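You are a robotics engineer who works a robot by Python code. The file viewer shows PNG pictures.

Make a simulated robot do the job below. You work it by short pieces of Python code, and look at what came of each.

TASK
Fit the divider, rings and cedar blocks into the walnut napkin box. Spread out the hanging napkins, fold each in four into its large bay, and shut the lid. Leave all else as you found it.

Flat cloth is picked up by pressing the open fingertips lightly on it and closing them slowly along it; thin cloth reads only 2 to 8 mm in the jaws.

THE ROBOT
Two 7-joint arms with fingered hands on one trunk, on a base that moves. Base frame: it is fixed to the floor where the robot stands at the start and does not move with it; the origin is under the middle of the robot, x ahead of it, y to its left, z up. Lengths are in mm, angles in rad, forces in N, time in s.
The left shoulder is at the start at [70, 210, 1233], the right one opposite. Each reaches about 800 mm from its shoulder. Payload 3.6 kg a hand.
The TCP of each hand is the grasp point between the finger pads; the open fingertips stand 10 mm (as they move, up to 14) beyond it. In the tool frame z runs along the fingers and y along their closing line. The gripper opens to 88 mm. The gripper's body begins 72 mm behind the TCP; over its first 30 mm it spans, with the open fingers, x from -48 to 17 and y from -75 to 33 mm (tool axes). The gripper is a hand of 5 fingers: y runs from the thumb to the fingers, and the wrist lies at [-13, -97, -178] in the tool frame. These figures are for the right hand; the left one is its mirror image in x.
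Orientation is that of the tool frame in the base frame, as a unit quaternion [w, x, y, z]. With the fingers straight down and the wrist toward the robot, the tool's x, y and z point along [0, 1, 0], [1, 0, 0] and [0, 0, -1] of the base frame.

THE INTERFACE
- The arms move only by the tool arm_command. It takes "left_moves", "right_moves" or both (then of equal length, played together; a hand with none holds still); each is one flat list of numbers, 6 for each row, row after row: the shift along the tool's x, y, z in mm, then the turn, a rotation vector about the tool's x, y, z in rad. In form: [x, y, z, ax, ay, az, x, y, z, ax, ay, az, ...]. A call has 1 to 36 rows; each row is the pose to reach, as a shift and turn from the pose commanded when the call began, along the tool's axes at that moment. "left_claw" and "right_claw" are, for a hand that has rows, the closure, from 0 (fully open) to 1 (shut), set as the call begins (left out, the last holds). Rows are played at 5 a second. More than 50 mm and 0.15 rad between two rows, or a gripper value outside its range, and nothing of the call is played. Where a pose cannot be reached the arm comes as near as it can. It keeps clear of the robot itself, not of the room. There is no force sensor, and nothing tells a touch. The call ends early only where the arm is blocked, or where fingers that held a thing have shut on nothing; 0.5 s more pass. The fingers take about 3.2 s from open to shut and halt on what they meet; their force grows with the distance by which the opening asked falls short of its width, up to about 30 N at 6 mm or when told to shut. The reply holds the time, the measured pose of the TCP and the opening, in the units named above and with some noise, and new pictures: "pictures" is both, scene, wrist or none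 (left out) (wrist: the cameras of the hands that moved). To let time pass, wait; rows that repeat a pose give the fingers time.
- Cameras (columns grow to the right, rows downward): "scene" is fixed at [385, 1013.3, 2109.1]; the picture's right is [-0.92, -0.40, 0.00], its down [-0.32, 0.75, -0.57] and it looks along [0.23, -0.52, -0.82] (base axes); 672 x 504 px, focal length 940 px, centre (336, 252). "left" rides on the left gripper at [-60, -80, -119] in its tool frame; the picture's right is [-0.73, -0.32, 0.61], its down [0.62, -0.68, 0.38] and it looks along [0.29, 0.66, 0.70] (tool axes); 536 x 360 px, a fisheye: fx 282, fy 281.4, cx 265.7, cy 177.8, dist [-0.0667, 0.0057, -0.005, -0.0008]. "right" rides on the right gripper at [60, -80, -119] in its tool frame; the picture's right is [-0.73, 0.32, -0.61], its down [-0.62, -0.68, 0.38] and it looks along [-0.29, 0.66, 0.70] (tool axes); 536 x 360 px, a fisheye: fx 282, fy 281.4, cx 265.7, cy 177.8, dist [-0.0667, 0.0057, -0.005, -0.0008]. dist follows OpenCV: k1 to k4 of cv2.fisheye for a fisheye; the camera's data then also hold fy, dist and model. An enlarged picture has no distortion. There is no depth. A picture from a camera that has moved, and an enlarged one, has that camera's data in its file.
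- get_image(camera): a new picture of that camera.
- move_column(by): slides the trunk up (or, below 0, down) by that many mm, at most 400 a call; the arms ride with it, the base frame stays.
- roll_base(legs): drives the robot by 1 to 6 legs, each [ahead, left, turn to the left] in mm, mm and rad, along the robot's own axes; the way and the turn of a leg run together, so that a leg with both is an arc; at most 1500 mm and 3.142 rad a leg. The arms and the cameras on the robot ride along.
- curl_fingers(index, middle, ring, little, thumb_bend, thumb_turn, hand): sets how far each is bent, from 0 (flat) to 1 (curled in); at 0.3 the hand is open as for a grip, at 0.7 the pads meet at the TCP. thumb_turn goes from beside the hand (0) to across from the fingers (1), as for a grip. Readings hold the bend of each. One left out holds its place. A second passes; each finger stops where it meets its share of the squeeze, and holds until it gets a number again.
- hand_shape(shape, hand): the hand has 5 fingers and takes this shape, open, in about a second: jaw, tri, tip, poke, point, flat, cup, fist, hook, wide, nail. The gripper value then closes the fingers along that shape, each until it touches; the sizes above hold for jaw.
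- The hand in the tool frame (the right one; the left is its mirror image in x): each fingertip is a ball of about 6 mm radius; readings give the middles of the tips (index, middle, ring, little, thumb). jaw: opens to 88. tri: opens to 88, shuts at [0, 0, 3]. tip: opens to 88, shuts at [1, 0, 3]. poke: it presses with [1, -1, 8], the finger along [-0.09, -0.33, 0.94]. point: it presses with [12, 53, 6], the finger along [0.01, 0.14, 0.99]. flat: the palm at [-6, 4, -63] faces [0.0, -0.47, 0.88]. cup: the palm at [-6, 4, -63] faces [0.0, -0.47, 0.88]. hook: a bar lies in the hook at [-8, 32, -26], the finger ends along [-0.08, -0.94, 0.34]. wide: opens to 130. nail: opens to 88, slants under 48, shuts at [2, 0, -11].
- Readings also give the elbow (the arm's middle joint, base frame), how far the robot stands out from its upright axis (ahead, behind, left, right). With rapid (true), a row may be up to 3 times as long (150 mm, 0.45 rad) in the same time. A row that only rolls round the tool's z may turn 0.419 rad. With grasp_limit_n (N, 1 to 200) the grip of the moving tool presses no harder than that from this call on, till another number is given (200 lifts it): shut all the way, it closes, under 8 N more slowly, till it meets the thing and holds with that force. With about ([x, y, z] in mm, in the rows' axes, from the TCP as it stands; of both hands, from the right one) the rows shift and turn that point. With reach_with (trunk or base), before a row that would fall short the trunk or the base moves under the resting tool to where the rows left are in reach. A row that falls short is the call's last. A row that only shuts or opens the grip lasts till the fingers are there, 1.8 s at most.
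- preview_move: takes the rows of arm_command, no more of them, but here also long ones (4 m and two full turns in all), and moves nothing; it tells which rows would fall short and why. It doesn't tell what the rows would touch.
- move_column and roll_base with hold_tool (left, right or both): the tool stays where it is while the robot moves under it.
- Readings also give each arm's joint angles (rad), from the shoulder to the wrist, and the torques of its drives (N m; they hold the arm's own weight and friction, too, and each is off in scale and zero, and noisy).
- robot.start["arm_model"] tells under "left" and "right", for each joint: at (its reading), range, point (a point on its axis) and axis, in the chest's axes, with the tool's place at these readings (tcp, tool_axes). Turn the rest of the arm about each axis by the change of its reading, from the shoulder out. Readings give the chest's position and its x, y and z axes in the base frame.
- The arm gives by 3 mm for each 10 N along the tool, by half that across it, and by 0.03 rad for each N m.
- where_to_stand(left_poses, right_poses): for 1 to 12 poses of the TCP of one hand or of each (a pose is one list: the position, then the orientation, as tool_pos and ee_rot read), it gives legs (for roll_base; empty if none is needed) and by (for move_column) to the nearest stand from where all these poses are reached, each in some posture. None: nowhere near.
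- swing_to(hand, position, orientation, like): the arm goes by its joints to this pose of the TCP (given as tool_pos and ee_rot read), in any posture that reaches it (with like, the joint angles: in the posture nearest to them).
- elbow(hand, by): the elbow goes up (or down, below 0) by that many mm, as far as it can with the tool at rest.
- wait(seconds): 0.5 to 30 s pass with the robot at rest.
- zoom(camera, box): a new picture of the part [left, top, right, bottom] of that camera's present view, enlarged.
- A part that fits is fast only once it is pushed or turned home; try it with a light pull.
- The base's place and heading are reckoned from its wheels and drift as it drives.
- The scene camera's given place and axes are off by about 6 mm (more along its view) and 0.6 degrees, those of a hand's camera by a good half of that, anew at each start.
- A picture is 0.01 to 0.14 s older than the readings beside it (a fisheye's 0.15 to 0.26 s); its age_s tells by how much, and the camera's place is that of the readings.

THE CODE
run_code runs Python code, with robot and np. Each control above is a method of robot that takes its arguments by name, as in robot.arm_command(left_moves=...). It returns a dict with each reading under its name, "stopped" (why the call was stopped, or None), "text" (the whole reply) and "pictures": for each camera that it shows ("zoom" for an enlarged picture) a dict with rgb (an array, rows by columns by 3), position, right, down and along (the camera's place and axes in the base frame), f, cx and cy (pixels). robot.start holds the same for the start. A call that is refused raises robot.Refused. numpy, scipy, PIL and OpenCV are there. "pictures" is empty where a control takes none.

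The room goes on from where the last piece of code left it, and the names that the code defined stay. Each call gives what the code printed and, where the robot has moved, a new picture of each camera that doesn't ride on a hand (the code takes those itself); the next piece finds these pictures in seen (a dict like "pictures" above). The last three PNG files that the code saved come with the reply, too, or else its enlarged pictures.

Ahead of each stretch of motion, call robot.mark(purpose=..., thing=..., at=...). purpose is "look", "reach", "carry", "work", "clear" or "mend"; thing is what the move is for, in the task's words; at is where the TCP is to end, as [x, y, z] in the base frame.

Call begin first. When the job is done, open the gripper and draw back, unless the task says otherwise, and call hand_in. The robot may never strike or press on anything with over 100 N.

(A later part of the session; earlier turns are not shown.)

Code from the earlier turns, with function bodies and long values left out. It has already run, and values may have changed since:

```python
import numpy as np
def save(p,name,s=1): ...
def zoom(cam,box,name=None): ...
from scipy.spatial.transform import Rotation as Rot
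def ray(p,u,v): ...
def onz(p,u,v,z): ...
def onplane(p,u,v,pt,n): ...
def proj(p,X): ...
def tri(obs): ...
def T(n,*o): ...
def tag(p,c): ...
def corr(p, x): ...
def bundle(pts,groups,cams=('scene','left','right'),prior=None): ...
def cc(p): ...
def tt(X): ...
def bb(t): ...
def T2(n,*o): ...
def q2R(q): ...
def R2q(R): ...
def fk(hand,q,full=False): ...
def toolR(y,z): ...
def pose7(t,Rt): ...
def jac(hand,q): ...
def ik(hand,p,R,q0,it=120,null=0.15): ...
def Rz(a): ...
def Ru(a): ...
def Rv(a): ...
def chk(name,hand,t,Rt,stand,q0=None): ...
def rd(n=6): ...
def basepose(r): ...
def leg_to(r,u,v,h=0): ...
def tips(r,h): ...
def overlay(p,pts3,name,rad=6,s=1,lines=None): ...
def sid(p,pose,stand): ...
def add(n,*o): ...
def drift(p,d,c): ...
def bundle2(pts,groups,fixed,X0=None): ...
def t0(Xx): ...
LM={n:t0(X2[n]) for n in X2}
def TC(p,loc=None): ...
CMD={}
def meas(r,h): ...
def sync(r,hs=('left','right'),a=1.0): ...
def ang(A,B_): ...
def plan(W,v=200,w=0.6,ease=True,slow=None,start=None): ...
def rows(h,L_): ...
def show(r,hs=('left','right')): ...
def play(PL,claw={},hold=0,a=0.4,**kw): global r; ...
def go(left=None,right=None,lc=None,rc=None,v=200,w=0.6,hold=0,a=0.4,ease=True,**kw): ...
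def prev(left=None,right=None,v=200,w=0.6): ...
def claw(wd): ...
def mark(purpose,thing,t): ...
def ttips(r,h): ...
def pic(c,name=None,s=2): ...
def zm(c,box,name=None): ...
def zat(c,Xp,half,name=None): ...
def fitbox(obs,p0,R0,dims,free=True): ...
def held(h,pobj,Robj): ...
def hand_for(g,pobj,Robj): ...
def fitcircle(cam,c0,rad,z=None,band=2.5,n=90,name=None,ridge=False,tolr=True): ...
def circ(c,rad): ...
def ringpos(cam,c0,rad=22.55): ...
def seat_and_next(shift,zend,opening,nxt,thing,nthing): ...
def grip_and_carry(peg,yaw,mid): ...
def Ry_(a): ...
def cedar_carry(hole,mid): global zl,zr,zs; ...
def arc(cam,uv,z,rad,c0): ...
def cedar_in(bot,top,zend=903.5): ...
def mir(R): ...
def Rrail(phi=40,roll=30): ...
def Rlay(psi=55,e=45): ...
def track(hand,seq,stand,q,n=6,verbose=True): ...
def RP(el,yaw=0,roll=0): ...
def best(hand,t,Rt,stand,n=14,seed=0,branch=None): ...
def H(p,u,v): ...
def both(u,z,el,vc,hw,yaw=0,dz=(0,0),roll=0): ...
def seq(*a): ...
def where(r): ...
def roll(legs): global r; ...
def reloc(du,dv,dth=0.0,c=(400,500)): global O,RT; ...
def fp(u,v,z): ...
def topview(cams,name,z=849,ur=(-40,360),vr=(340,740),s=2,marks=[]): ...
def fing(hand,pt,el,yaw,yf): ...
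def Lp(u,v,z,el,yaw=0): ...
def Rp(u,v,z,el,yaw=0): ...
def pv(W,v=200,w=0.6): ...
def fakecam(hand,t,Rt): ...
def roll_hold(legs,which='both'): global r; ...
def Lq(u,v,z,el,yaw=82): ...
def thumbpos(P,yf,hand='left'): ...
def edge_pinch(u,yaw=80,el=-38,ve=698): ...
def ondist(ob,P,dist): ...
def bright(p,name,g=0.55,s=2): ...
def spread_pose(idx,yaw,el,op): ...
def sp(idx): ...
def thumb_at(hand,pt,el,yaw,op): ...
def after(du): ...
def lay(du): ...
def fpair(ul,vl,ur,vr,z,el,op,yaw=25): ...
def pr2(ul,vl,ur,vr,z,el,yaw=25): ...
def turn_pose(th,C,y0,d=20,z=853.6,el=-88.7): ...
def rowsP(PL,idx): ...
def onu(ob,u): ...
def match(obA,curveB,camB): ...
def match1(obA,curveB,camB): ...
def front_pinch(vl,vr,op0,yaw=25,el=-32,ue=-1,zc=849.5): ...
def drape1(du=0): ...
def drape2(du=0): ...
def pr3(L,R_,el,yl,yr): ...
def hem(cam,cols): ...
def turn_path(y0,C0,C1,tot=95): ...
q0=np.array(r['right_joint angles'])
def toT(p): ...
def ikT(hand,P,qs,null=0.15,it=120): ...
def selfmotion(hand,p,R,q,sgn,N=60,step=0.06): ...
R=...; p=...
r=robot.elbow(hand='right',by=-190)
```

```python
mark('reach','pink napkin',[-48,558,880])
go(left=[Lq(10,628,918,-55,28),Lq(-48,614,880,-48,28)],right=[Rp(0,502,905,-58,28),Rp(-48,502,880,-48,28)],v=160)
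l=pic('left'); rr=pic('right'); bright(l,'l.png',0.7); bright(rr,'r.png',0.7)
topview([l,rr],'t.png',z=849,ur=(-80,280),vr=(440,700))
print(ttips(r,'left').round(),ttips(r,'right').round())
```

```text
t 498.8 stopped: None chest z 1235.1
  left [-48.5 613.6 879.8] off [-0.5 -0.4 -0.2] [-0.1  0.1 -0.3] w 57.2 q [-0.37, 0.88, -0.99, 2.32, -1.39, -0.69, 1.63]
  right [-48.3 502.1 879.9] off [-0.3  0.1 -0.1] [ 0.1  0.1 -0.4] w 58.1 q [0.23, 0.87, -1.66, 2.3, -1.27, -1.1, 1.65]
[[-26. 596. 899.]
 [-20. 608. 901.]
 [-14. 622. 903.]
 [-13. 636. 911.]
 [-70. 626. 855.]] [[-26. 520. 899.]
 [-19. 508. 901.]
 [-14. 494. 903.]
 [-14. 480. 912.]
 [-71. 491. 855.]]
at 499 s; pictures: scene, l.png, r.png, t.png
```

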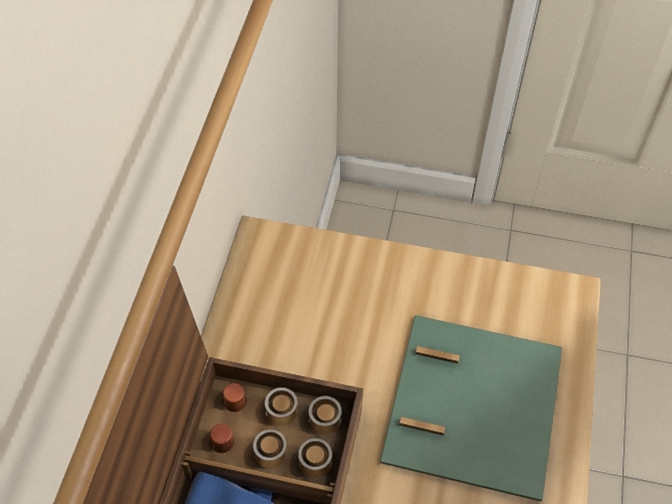

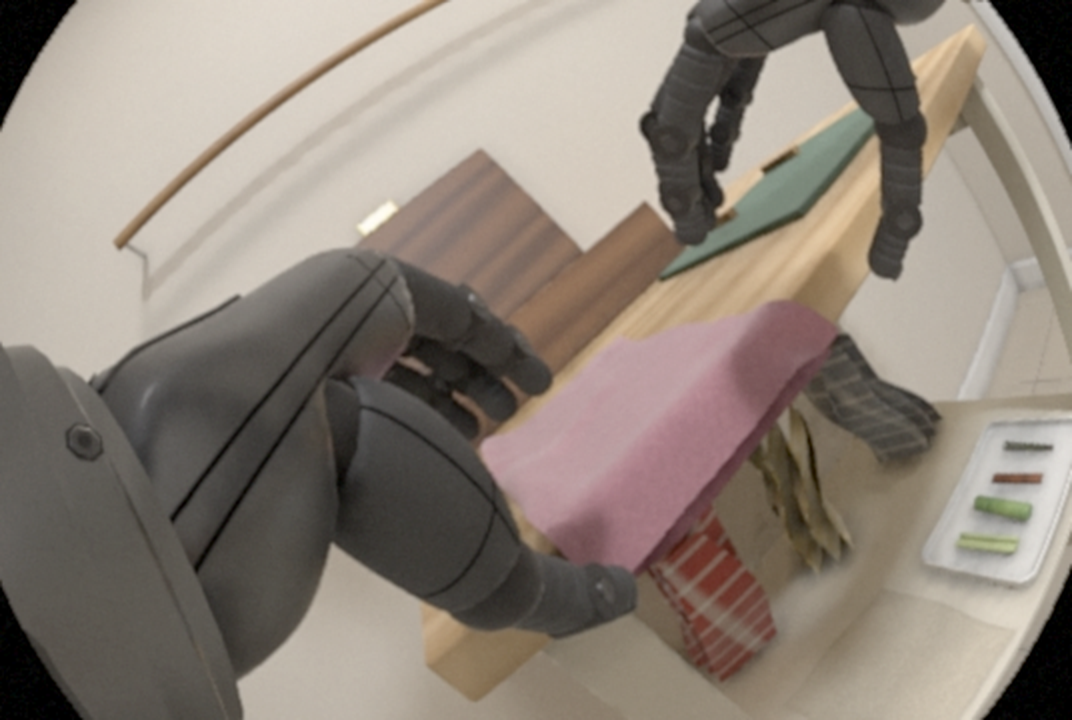

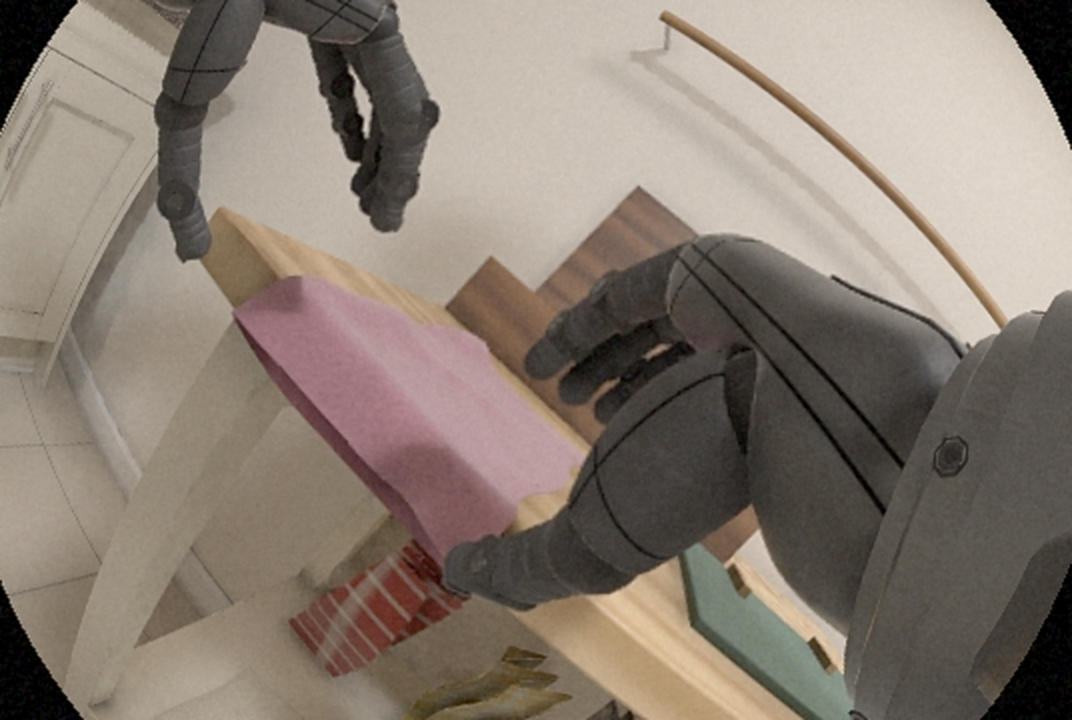

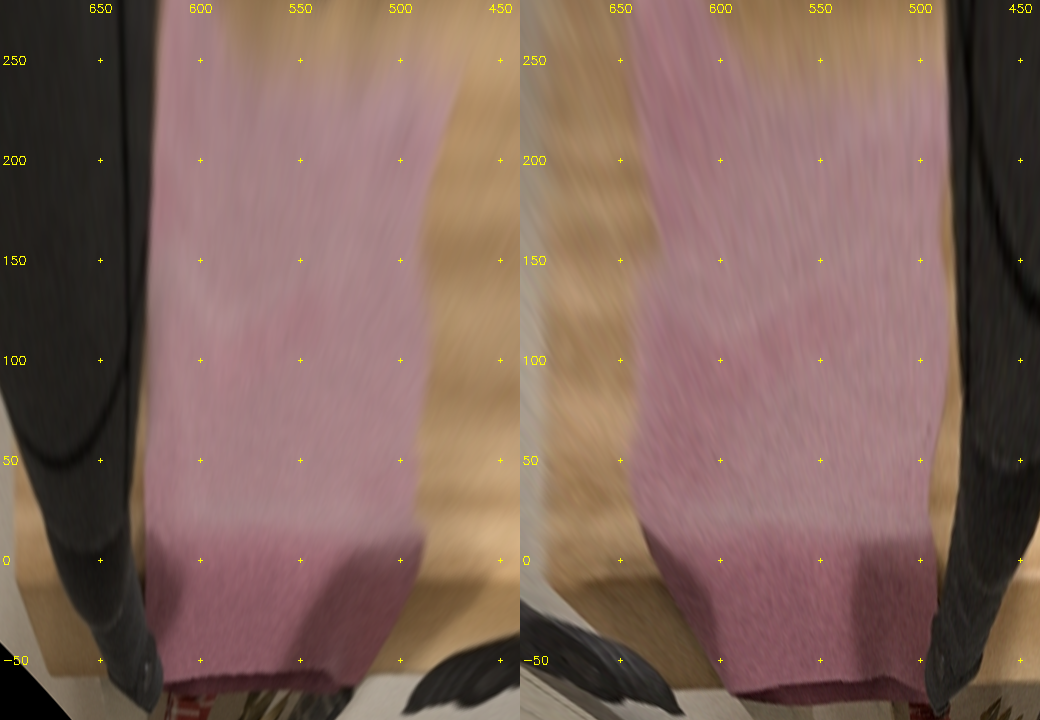

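```python
print(tri([(l,645/2,572/2),(rr,233/2,313/2)]))
print(tri([(l,836/2,330/2),(rr,443/2,560/2)]))
zl=zm('left',[270,135,440,305]); bright(zl,'zl.png',0.6,1); zr=zm('right',[95,125,275,305]); bright(zr,'zr.png',0.6,1)
print(zl['rgb'].shape,zr['rgb'].shape)
```

```text
(array([-42.3, 614.3, 836.5]), [0.5, 0.5])
(array([-33. , 498.5, 833.4]), [1.2, 1.2])
(536, 536, 3) (536, 536, 3)
at 499 s; pictures: zl.png, zr.png
```

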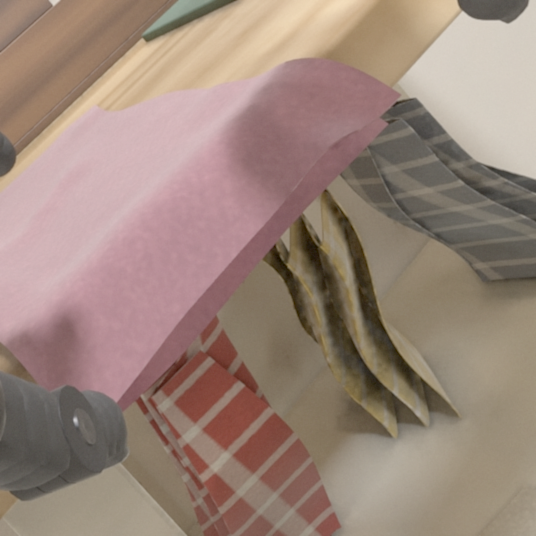

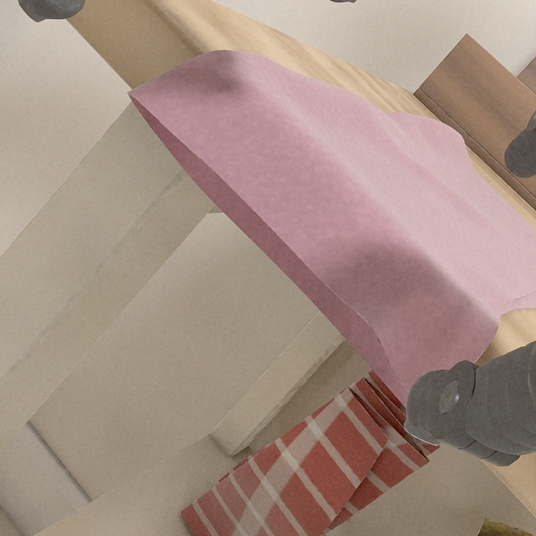

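```python
def curve3(pa,A,pb,B):
    "points of curve A (pixels in pa) matched to polyline B in pb"
    Bd=np.concatenate([np.linspace(B[i],B[i+1],40) for i in range(len(B)-1)]); out=[]
    for a in A:
        c=[tri([(pa,*a),(pb,*b)]) for b in Bd]; i=int(np.argmin([x[1][0]+1e-3*abs(k-len(Bd)/2) for k,x in enumerate(c)])); out.append((c[i][0].round(1),c[i][1]))
    return out
for x in curve3(zl,[(122,410),(200,335),(260,258),(330,185),(388,122)],zr,[(132,97),(170,150),(240,230),(310,300),(370,375),(405,428)]): print(x)
for x in curve3(zl,[(122,400),(180,320),(260,228),(330,148),(398,98)],zr,[(130,93),(200,155),(280,235),(350,300),(380,340),(392,395)]): print(x)
PL=front_pinch(600,514,58,yaw=28,el=-33,ue=-11,zc=848)
for i,(P,Q) in enumerate(zip(PL['left'],PL['right'])):
    op=max(1.5,58-27.5*(0.2*(i+1)+0.3)); print(round(op),P[0].round(),'thumb',(P[0]+P[1]@[0,-op/2-7,2.5]).round(),'finger',(P[0]+P[1]@[0,op/2+6,3]).round(),'R thumb',(Q[0]+Q[1]@[0,-op/2-7,2.5]).round())
```

```text
(array([ 29.1, 612.8, 798.2]), [0.0, 0.0])
(array([-26.8, 587.4, 826.4]), [0.0, 0.0])
(array([ -0.2, 549.3, 814. ]), [0.0, 0.0])
(array([-37.5, 535.4, 833. ]), [0.3, 0.3])
(array([-63.3, 528.9, 846.4]), [0.8, 0.8])
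(array([-30.7, 615. , 832.4]), [0.0, 0.0])
(array([-19.9, 587.2, 829.9]), [0.0, 0.0])
(array([-26.5, 554. , 834.2]), [0.0, 0.0])
(array([-40.8, 530.5, 842. ]), [0.0, 0.0])
(array([-80.2, 536.6, 858.5]), [0.0, 0.0])
44 [-14. 595. 840.] thumb [-26. 602. 814.] finger [  2. 587. 862.] R thumb [-26. 512. 814.]
39 [-13. 596. 842.] thumb [-23. 602. 819.] finger [  2. 588. 862.] R thumb [-23. 512. 819.]
33 [-11. 596. 845.] thumb [-21. 602. 824.] finger [  2. 589. 862.] R thumb [-21. 512. 824.]
28 [-11. 597. 847.] thumb [-20. 601. 829.] finger [  0. 591. 862.] R thumb [-20. 513. 829.]
22 [-13. 597. 850.] thumb [-20. 601. 833.] finger [ -2. 592. 862.] R thumb [-20. 513. 833.]
17 [-14. 598. 851.] thumb [-20. 601. 837.] finger [ -5. 593. 862.] R thumb [-20. 513. 837.]
11 [-15. 598. 853.] thumb [-20. 601. 841.] finger [ -7. 594. 861.] R thumb [-20. 513. 841.]
6 [-17. 599. 855.] thumb [-20. 600. 845.] finger [-10. 595. 860.] R thumb [-20. 514. 845.]
2 [-18. 599. 856.] thumb [-20. 600. 848.] finger [-12. 596. 860.] R thumb [-20. 514. 848.]
2 [-18. 599. 856.] thumb [-20. 600. 848.] finger [-12. 596. 860.] R thumb [-20. 514. 848.]
2 [-18. 599. 856.] thumb [-20. 600. 848.] finger [-12. 596. 860.] R thumb [-20. 514. 848.]
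2 [-18. 599. 856.] thumb [-20. 600. 848.] finger [-12. 596. 860.] R thumb [-20. 514. 848.]
at 499 s; pictures: none, as the robot has not moved
```

```python
mark('reach','pink napkin',[-12,557,837])
go(left=[Lq(-50,604,856,-40,28),Lq(-38,597,838,-33,28),Lq(-13,595,836,-33,28)],right=[Rp(-50,510,856,-40,28),Rp(-38,517,838,-33,28),Rp(-13,519,836,-33,28)],v=90)
l=pic('left'); rr=pic('right'); bright(l,'l.png',0.7); bright(rr,'r.png',0.7)
print(ttips(r,'left').round(),ttips(r,'right').round())
```

```text
t 501.1 stopped: None chest z 1235.1
  left [-12.6 595.5 835.9] off [ 0.4  0.5 -0.1] [ 0.   0.  -0.1] w 57.2 q [-0.2, 0.72, -1.09, 1.91, -1.96, -0.81, 2.21]
  right [-12.9 519.3 836.2] off [0.1 0.3 0.2] [ 0.1 -0.1  0.2] w 58.1 q [0.26, 0.71, -1.67, 1.89, -1.64, -1.15, 2.06]
[[  4. 581. 862.]
 [ 10. 593. 863.]
 [ 16. 607. 865.]
 [ 15. 622. 871.]
 [-28. 604. 806.]] [[  4. 534. 862.]
 [ 11. 522. 864.]
 [ 15. 508. 866.]
 [ 14. 493. 873.]
 [-28. 512. 806.]]
at 501 s; pictures: scene, l.png, r.png
```

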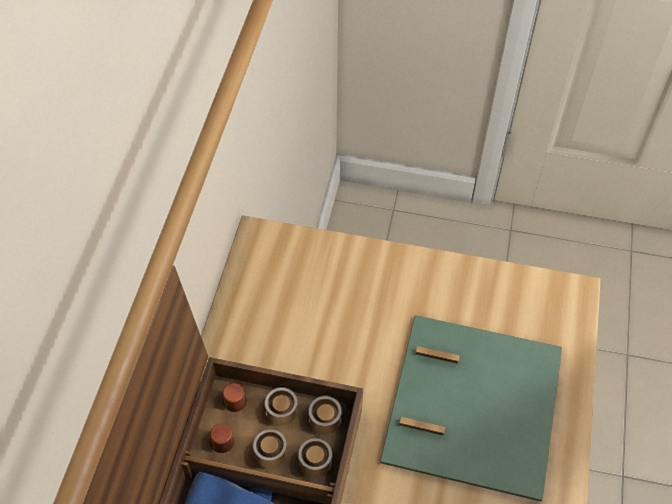

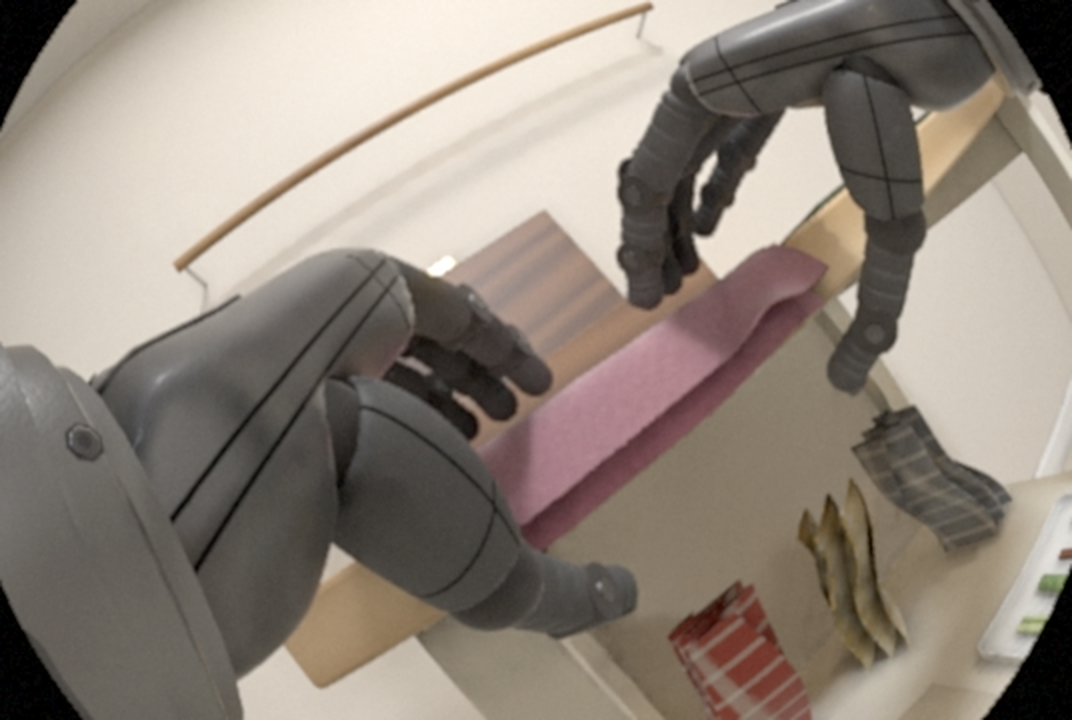

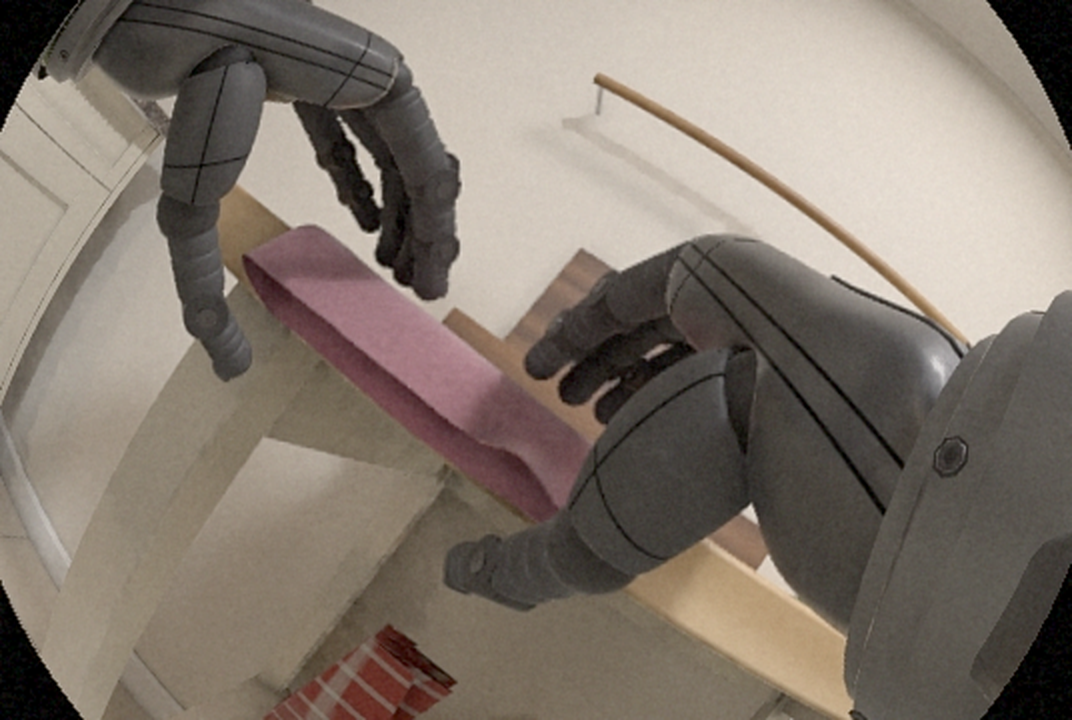

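```python
print(tri([(zl,388,122),(l,824/2,301/2)]),tri([(zl,398,98),(l,827/2,267/2)]))
print(tri([(zr,131,95),(rr,244/2,258/2)]))
for x in curve3(zr,[(170,150),(240,230),(310,300),(370,375)],rr,np.array([(244,262),(270,305),(330,355),(400,420),(470,480),(535,522)])/2): print(x)
```

```text
(array([-21.1, 498. , 824.5]), [0.6, 0.6]) (array([-30.9, 497.1, 832.2]), [0.0, 0.0])
(array([-23.4, 628.4, 827.8]), [0.2, 0.2])
(array([-17.9, 608.6, 822.3]), [0.1, 0.1])
(array([-21.4, 570.7, 823.3]), [0.1, 0.1])
(array([-15.9, 540.5, 822. ]), [0.1, 0.1])
(array([-22.1, 510.7, 823.1]), [0.1, 0.1])
at 501 s; pictures: none, as the robot has not moved
```

```python
mark('reach','pink napkin',[-8,561,858])
PL=front_pinch(605,517,58,yaw=28,el=-33,ue=-1,zc=850.5)
pre={h:[(PL[h][0][0]+[0,0,-5],PL[h][0][1])] for h in PL}
go(left=pre['left'],right=pre['right'],v=60,a=0)
play(PL,{'left':1,'right':1},grasp_limit_n=10,a=0)
hw=(CMD['left'][0][1]-CMD['right'][0][1])/2; VC=(CMD['left'][0][1]+CMD['right'][0][1])/2; print(hw,VC)
l=pic('left'); rr=pic('right'); bright(l,'l.png',0.7); bright(rr,'r.png',0.7)
print(ttips(r,'left').round(),ttips(r,'right').round())
```

```text
t 502.1 stopped: None chest z 1235.1
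  left [ -3.3 601.7 836.8] off [ 0.4  1.2 -0.3] [ 0.1 -0.1 -0.1] w 57.2 q [-0.18, 0.73, -1.08, 1.91, -1.95, -0.79, 2.22]
  right [ -4.  521.4 837.2] off [-0.3 -0.2  0.1] [ 0.1 -0.  -0.3] w 58.1 q [0.27, 0.7, -1.66, 1.88, -1.62, -1.14, 2.05]
t 505.9 stopped: None chest z 1235.1
  left [ -8.3 604.9 858.3] off [-0.7  0.6  0.1] [ 0.   0.  -0.1] w 0.0 q [-0.22, 0.77, -1.06, 2.0, -1.91, -0.78, 2.16]
  right [ -7.8 517.5 858.7] off [-0.2 -0.2  0.5] [ 0.1 -0.2 -0.2] w 0.0 q [0.27, 0.75, -1.65, 1.98, -1.6, -1.13, 1.99]
43.30189894518708 561.0
[[ -7. 597. 858.]
 [ -1. 611. 857.]
 [  3. 624. 857.]
 [ 16. 633. 890.]
 [-10. 605. 849.]] [[ -5. 524. 860.]
 [  1. 512. 857.]
 [  3. 496. 857.]
 [  2. 481. 864.]
 [ -9. 517. 849.]]
at 506 s; pictures: scene, l.png, r.png
```

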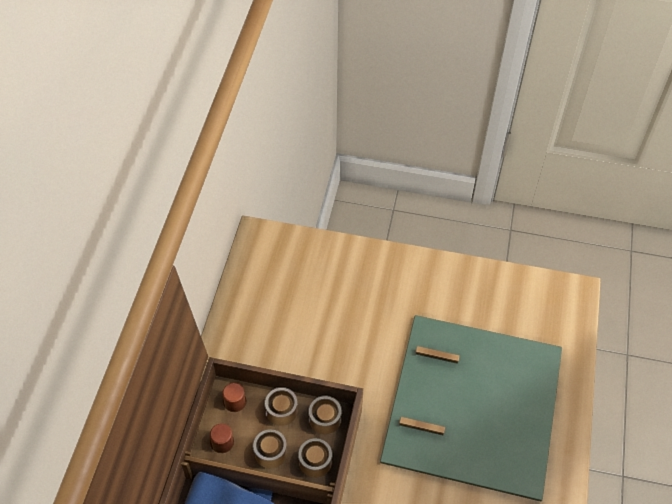

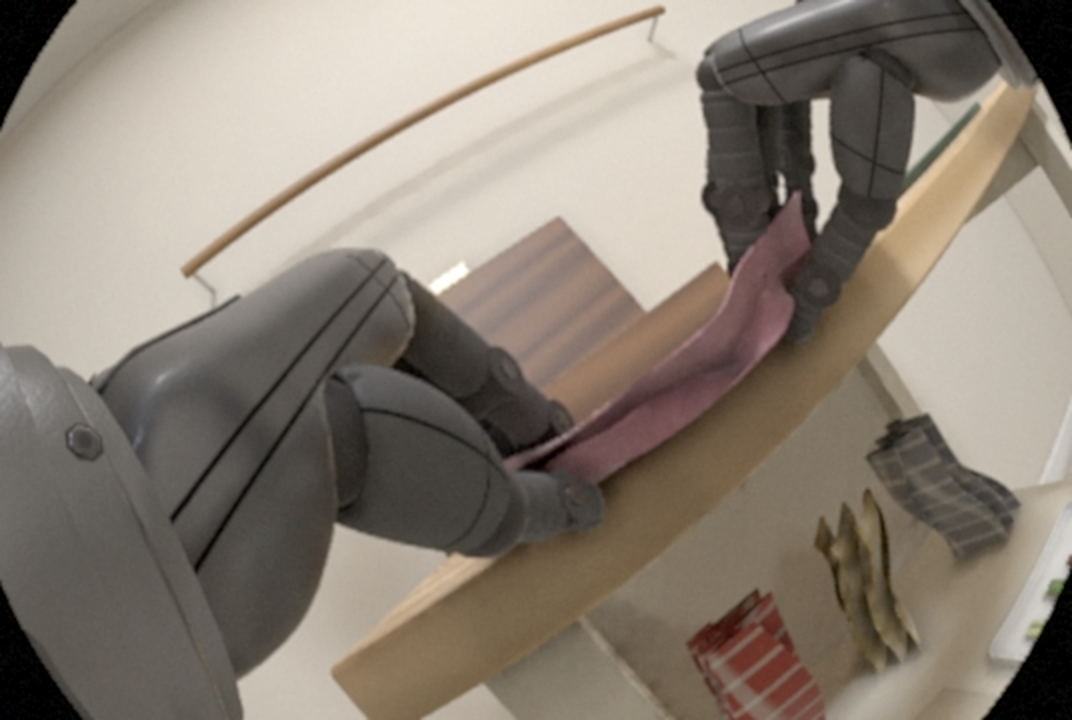

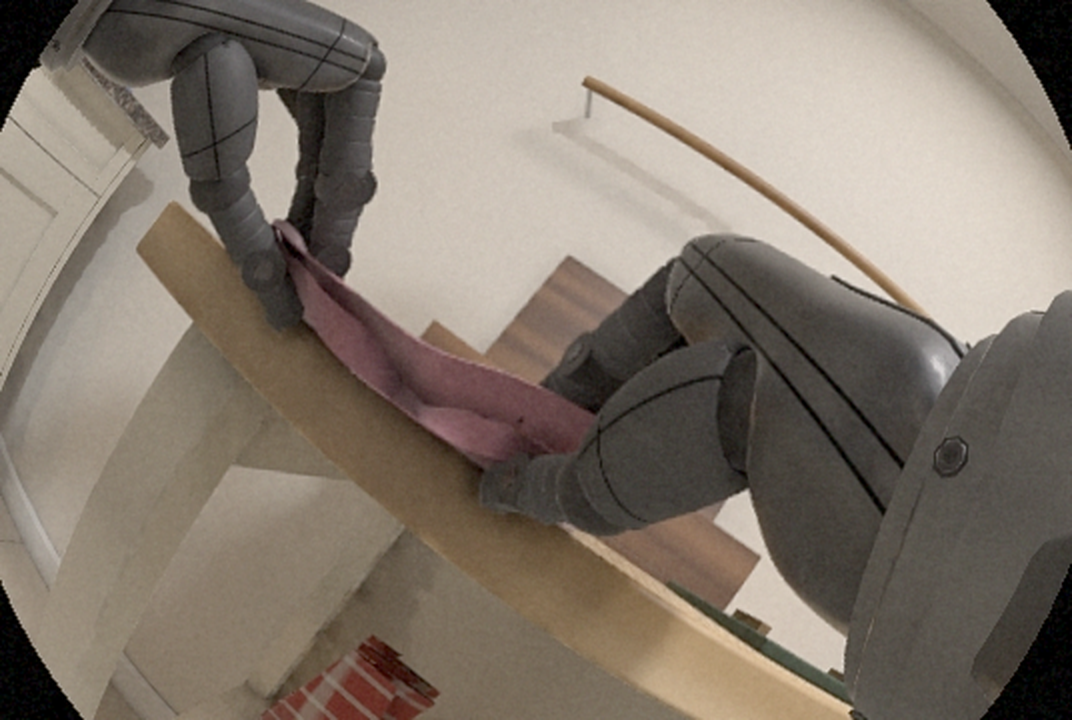

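```python
VB=562
W=seq(both(-4,880,-36,VC,hw,28),both(60,965,-48,VC,hw,28),both(175,1080,-58,VC,hw,28),both(235,1165,-62,VB,hw,28),both(262,1195,-64,VB,hw,28))
print(pv(W))
mark('carry','pink napkin',[262,VB,1195])
go(**seq(both(-4,880,-36,VC,hw,28),both(60,965,-48,VC,hw,28)),v=110,a=0.3)
l=pic('left'); rr=pic('right'); bright(l,'l.png',0.7); bright(rr,'r.png',0.7)
print(r['left_fingertips'],r['right_fingertips'])
```

```text
(14, ['every row is in reach'])
t 508.4 stopped: None chest z 1234.0
  left [ 60.1 605.1 964.6] off [ 0.1  0.8 -0.4] [-0.1  0.  -0.2] w 0.0 q [0.05, 0.85, -0.93, 2.45, -0.62, -0.77, 1.15]
  right [ 60.5 517.8 965.1] off [0.5 0.1 0.1] [ 0.3 -0.1 -0.1] w 0.0 q [0.56, 0.84, -1.48, 2.42, -0.71, -1.06, 1.42]
[[-5.1, 4.3, 3.9], [10.3, -0.2, 3.4], [22.5, -1.0, 1.4], [36.1, 22.5, -9.9], [-1.2, -8.6, 3.8]] [[6.0, 3.1, 4.2], [-8.9, 1.1, 5.4], [-23.8, -1.7, 0.1], [-36.6, -0.3, -10.0], [0.3, -8.8, 4.0]]
at 508 s; pictures: scene, l.png, r.png
```

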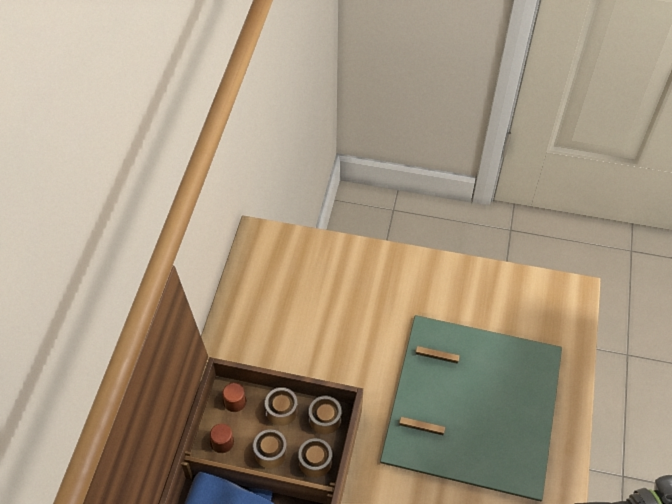

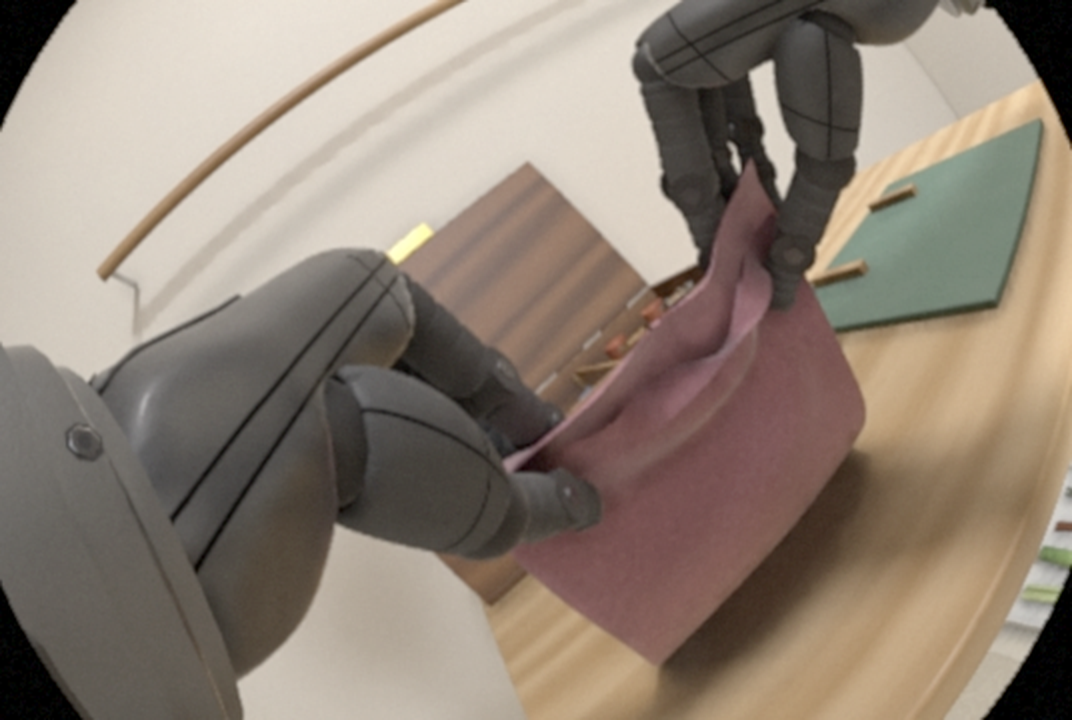

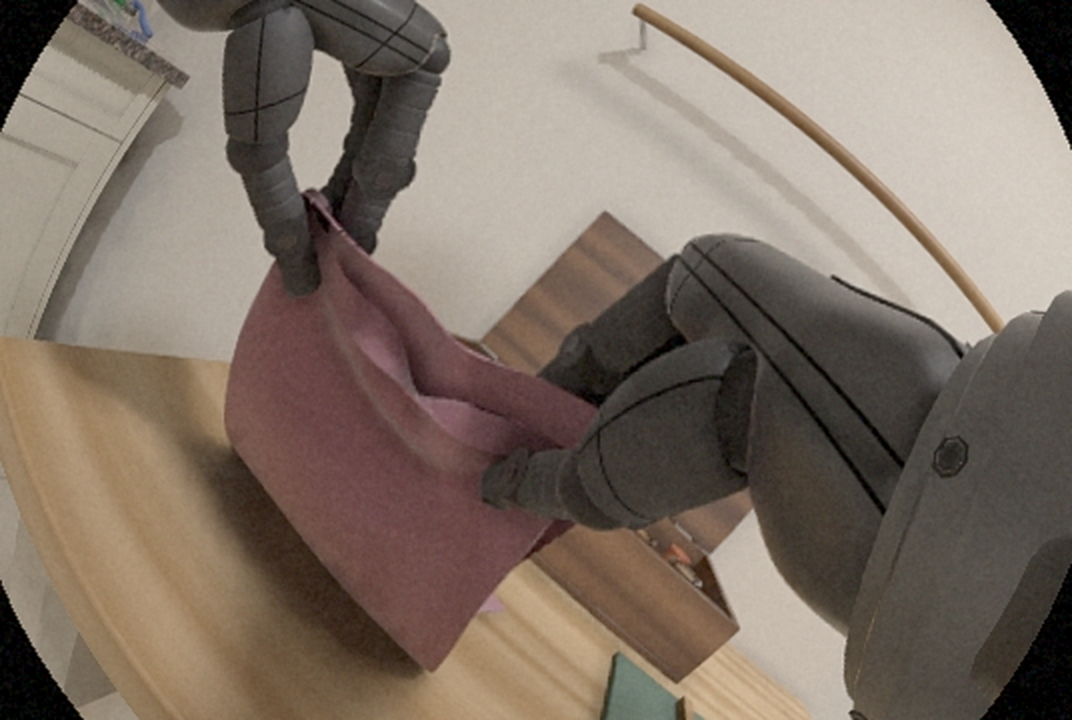

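```python
zl=zm('left',[250,70,420,270]); bright(zl,'zl.png',0.55,2); zr=zm('right',[130,85,310,275]); bright(zr,'zr.png',0.55,2)
```

```text
at 508 s; pictures: zl.png, zr.png
```

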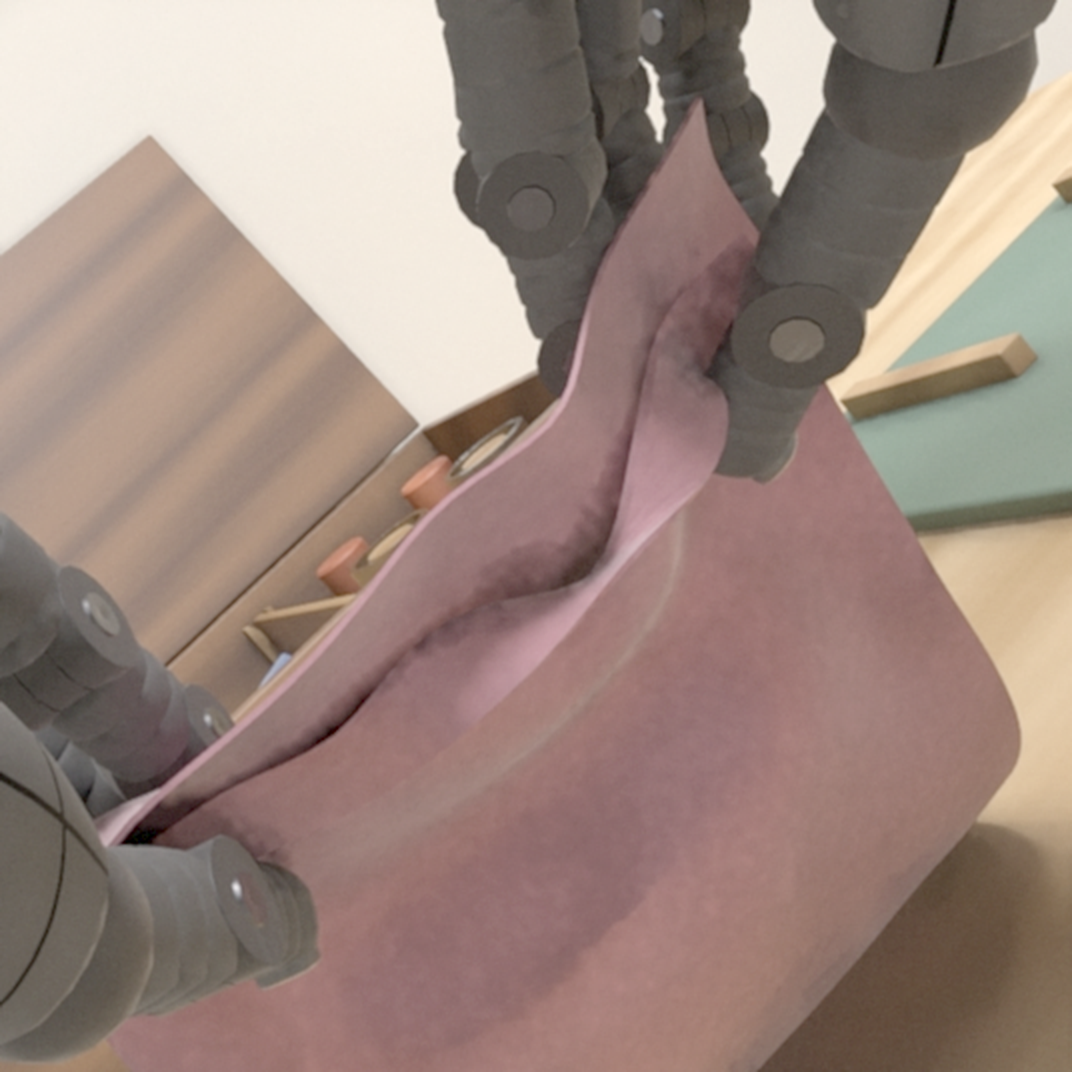

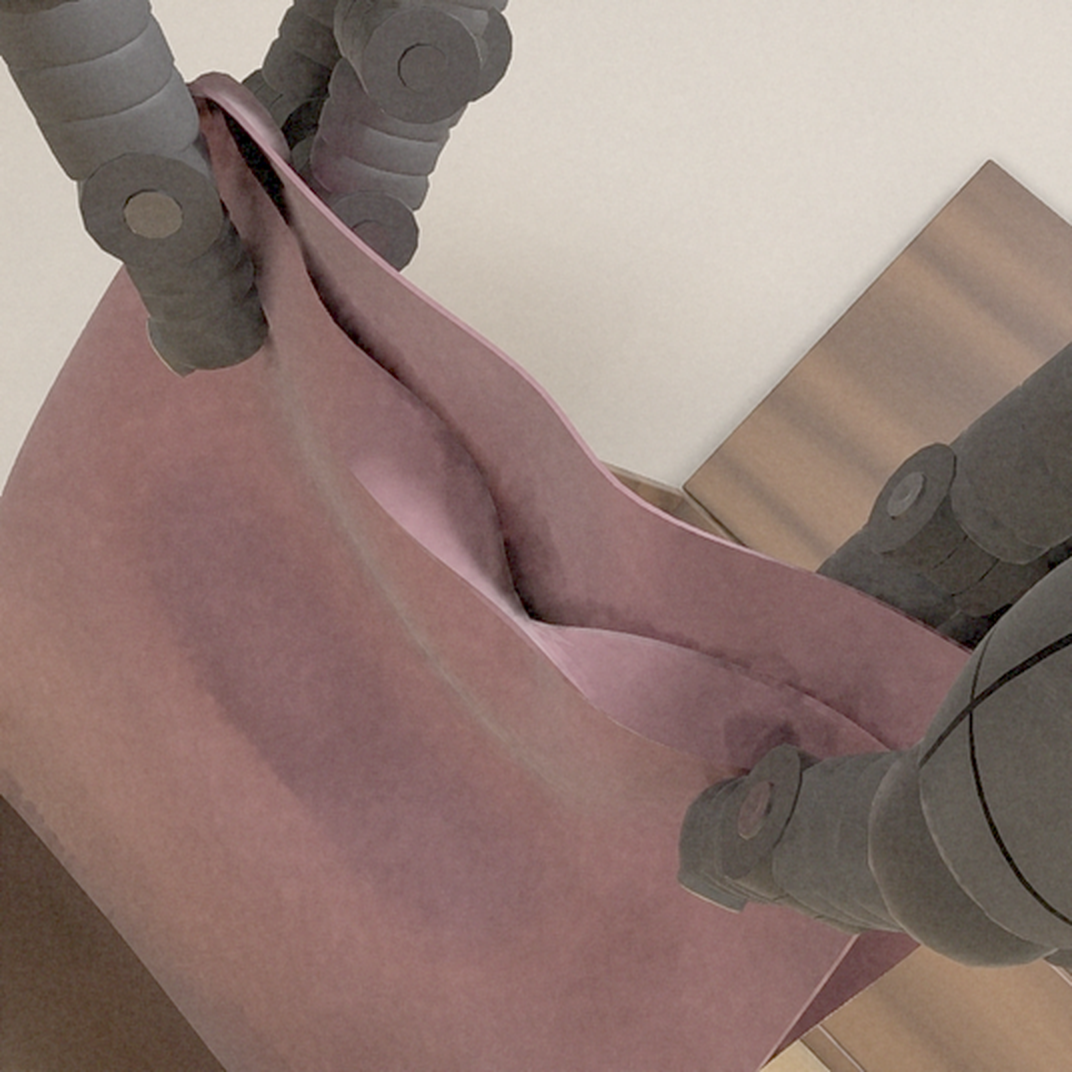

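```python
mark('carry','pink napkin',[262,VB,1195])
go(**seq(both(175,1080,-58,VC,hw,28),both(235,1165,-62,VB,hw,28),both(262,1195,-64,VB,hw,28)),v=130,a=0.4)
l=pic('left'); rr=pic('right'); bright(l,'l.png',0.7); bright(rr,'r.png',0.7)
print(where(r),leg_to(r,-237,552))
```

```text
t 511.9 stopped: None chest z 1234.3
  left [ 261.5  605.8 1195.5] off [-0.5  0.5  0.5] [-0.2 -0.1  0.3] w 0.0 q [1.19, 0.6, -0.82, 1.95, 0.78, -1.25, 0.6]
  right [ 262.8  519.2 1194.5] off [ 0.8  0.5 -0.5] [ 0.2 -0.2  0. ] w 0.0 q [1.45, 0.62, -1.17, 1.91, 0.81, -1.11, 0.83]
(array([-327.1,  546.5]), np.float64(-0.21631447154953432)) [90.10824536185156, 5.647519454421929, 0.003775399748250974]
at 512 s; pictures: scene, l.png, r.png
```

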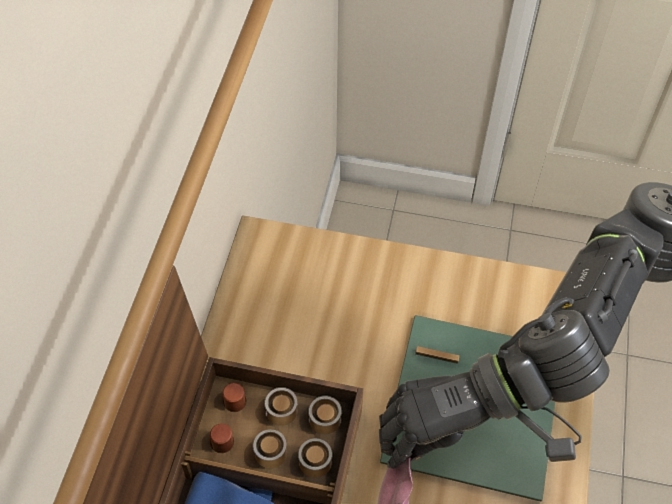

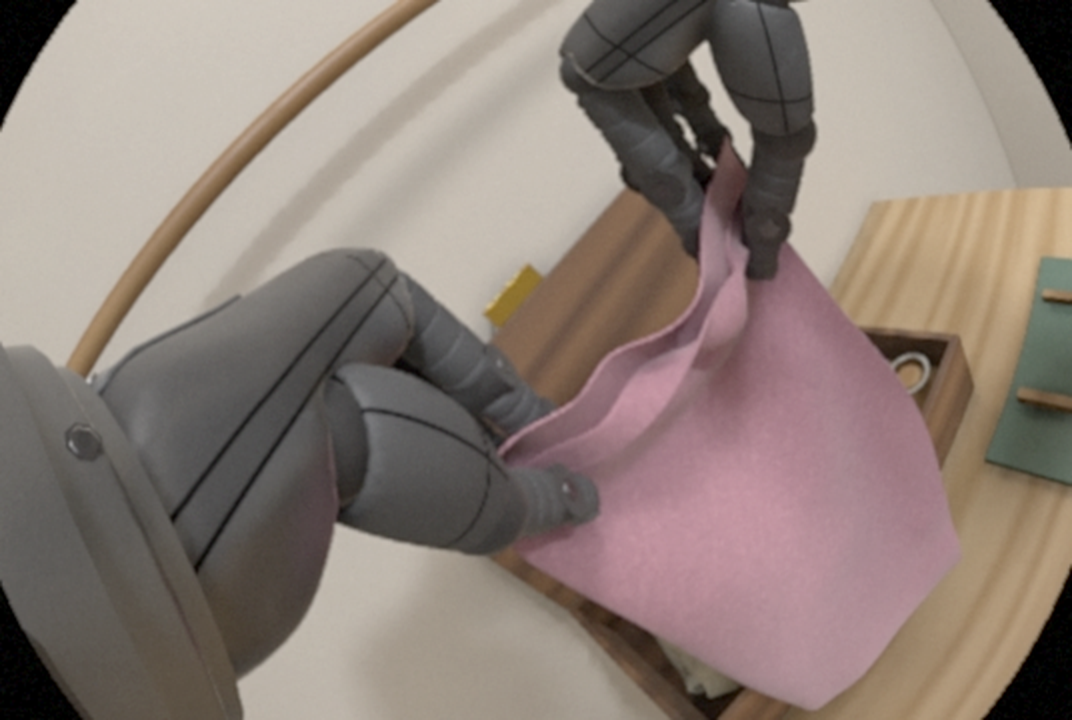

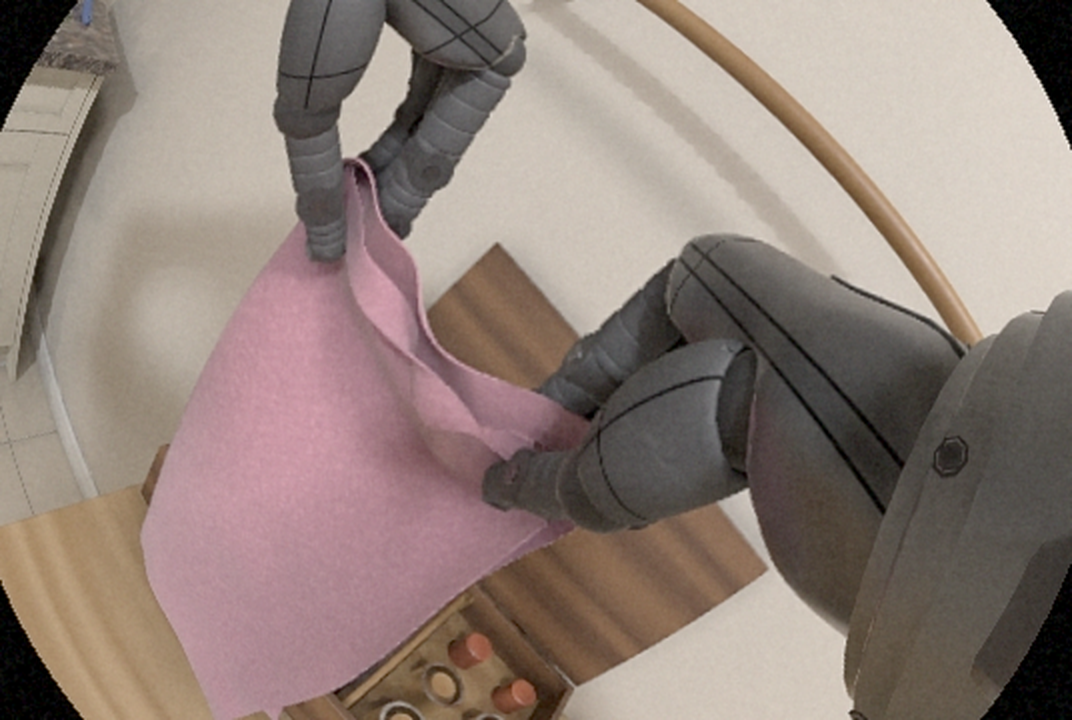

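```python
print(tri([(l,815/2,708/2),(rr,142/2,540/2)]),tri([(l,960/2,553/2),(rr,220/2,722/2)]))
print(LM)
```

```text
(array([274.4, 622.7, 931.2]), [2.2, 2.2]) (array([239.8, 501.6, 947.4]), [1.5, 1.5])
{'matFR': array([281.4, 137. , 855.1]), 'matFL': array([291.2, 385.3, 854.9]), 'matNL': array([ 63.1, 393.7, 855.1]), 'matNR': array([ 52.9, 146.1, 855. ]), 'divFR': array([265.7, 182.5, 875.7]), 'divFL': array([266.8, 233.6, 875. ]), 'divNL': array([ 61.1, 236.5, 862.9]), 'divNR': array([ 60.2, 185.6, 862.4]), 'ring1': array([257.8, 277.8, 884.1]), 'ring2': array([134.3, 271.9, 884.1]), 'ring3': array([154.7, 346.2, 884.1]), 'ring4': array([ 90.7, 347.2, 884.1]), 'ced1': array([196. , 287.4, 907.2]), 'ced2': array([241.1, 342.7, 907.3]), 'stkA': array([273.8, 317.4, 866.2]), 'stkB': array([209.4, 319.6, 866.2]), 'stkC': array([209.9, 329. , 866.2]), 'boxNR': array([334.1, 307.6, 919.2]), 'boxFR': array([557.9, 308.5, 919.1]), 'tabbox': array([334.5, 309.1, 847.2]), 'peg1': array([439.9, 348.9, 906.3]), 'peg2': array([375.8, 349.5, 906.5]), 'peg3': array([439.5, 413. , 906.4]), 'peg4': array([376.7, 413.5, 906.3]), 'hole1': array([511.1, 349.2, 879.3]), 'hole2': array([511.4, 413.1, 879.3]), 'tabNR': array([  0. ,   0. , 847.1]), 'tabFR': array([597.4,  -0. , 847.1]), 'npL': array([ 492.2,  164.4, 1259.2]), 'lidR': array([ 583.9,  306.7, 1144.6]), 'lidL': array([ 582.8,  690. , 1144.6]), 'tabNL': array([  2. , 697.7, 847.2]), 'boxNL': array([334.8, 689.3, 919.1]), 'tabbox2': array([333.8, 688. , 847.1])}
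at 512 s; pictures: none, as the robot has not moved
```

```python
mark('carry','pink napkin',[352,566,1195])
roll([leg_to(r,-237,552)])
sync(r)
l=pic('left'); rr=pic('right'); s=pic('scene')
pts=[LM[k] for k in ('boxNR','boxFR','lidR','lidL','boxNL','peg1','peg2','peg3','peg4','tabFR','matFL','matFR')]
overlay(l,pts,'l.png',rad=3,s=2); overlay(rr,pts,'r.png',rad=3,s=2)
```

```text
t 514.0 stopped: None chest z 1234.3
  left [ 353.3  615.3 1194.4] off [ 1.8  3.2 -0.8] [-0.1 -0.1  0.1] w 0.0 q [1.19, 0.6, -0.82, 1.95, 0.78, -1.25, 0.6]
  right [ 355.2  528.4 1193.7] off [ 2.5  2.9 -1.1] [ 0.   0.  -0.2] w 0.0 q [1.45, 0.62, -1.17, 1.91, 0.81, -1.11, 0.83]
base (array([-236.9,  548.4]), np.float64(0.2420517645551247))
at 514 s; pictures: scene, l.png, r.png
```

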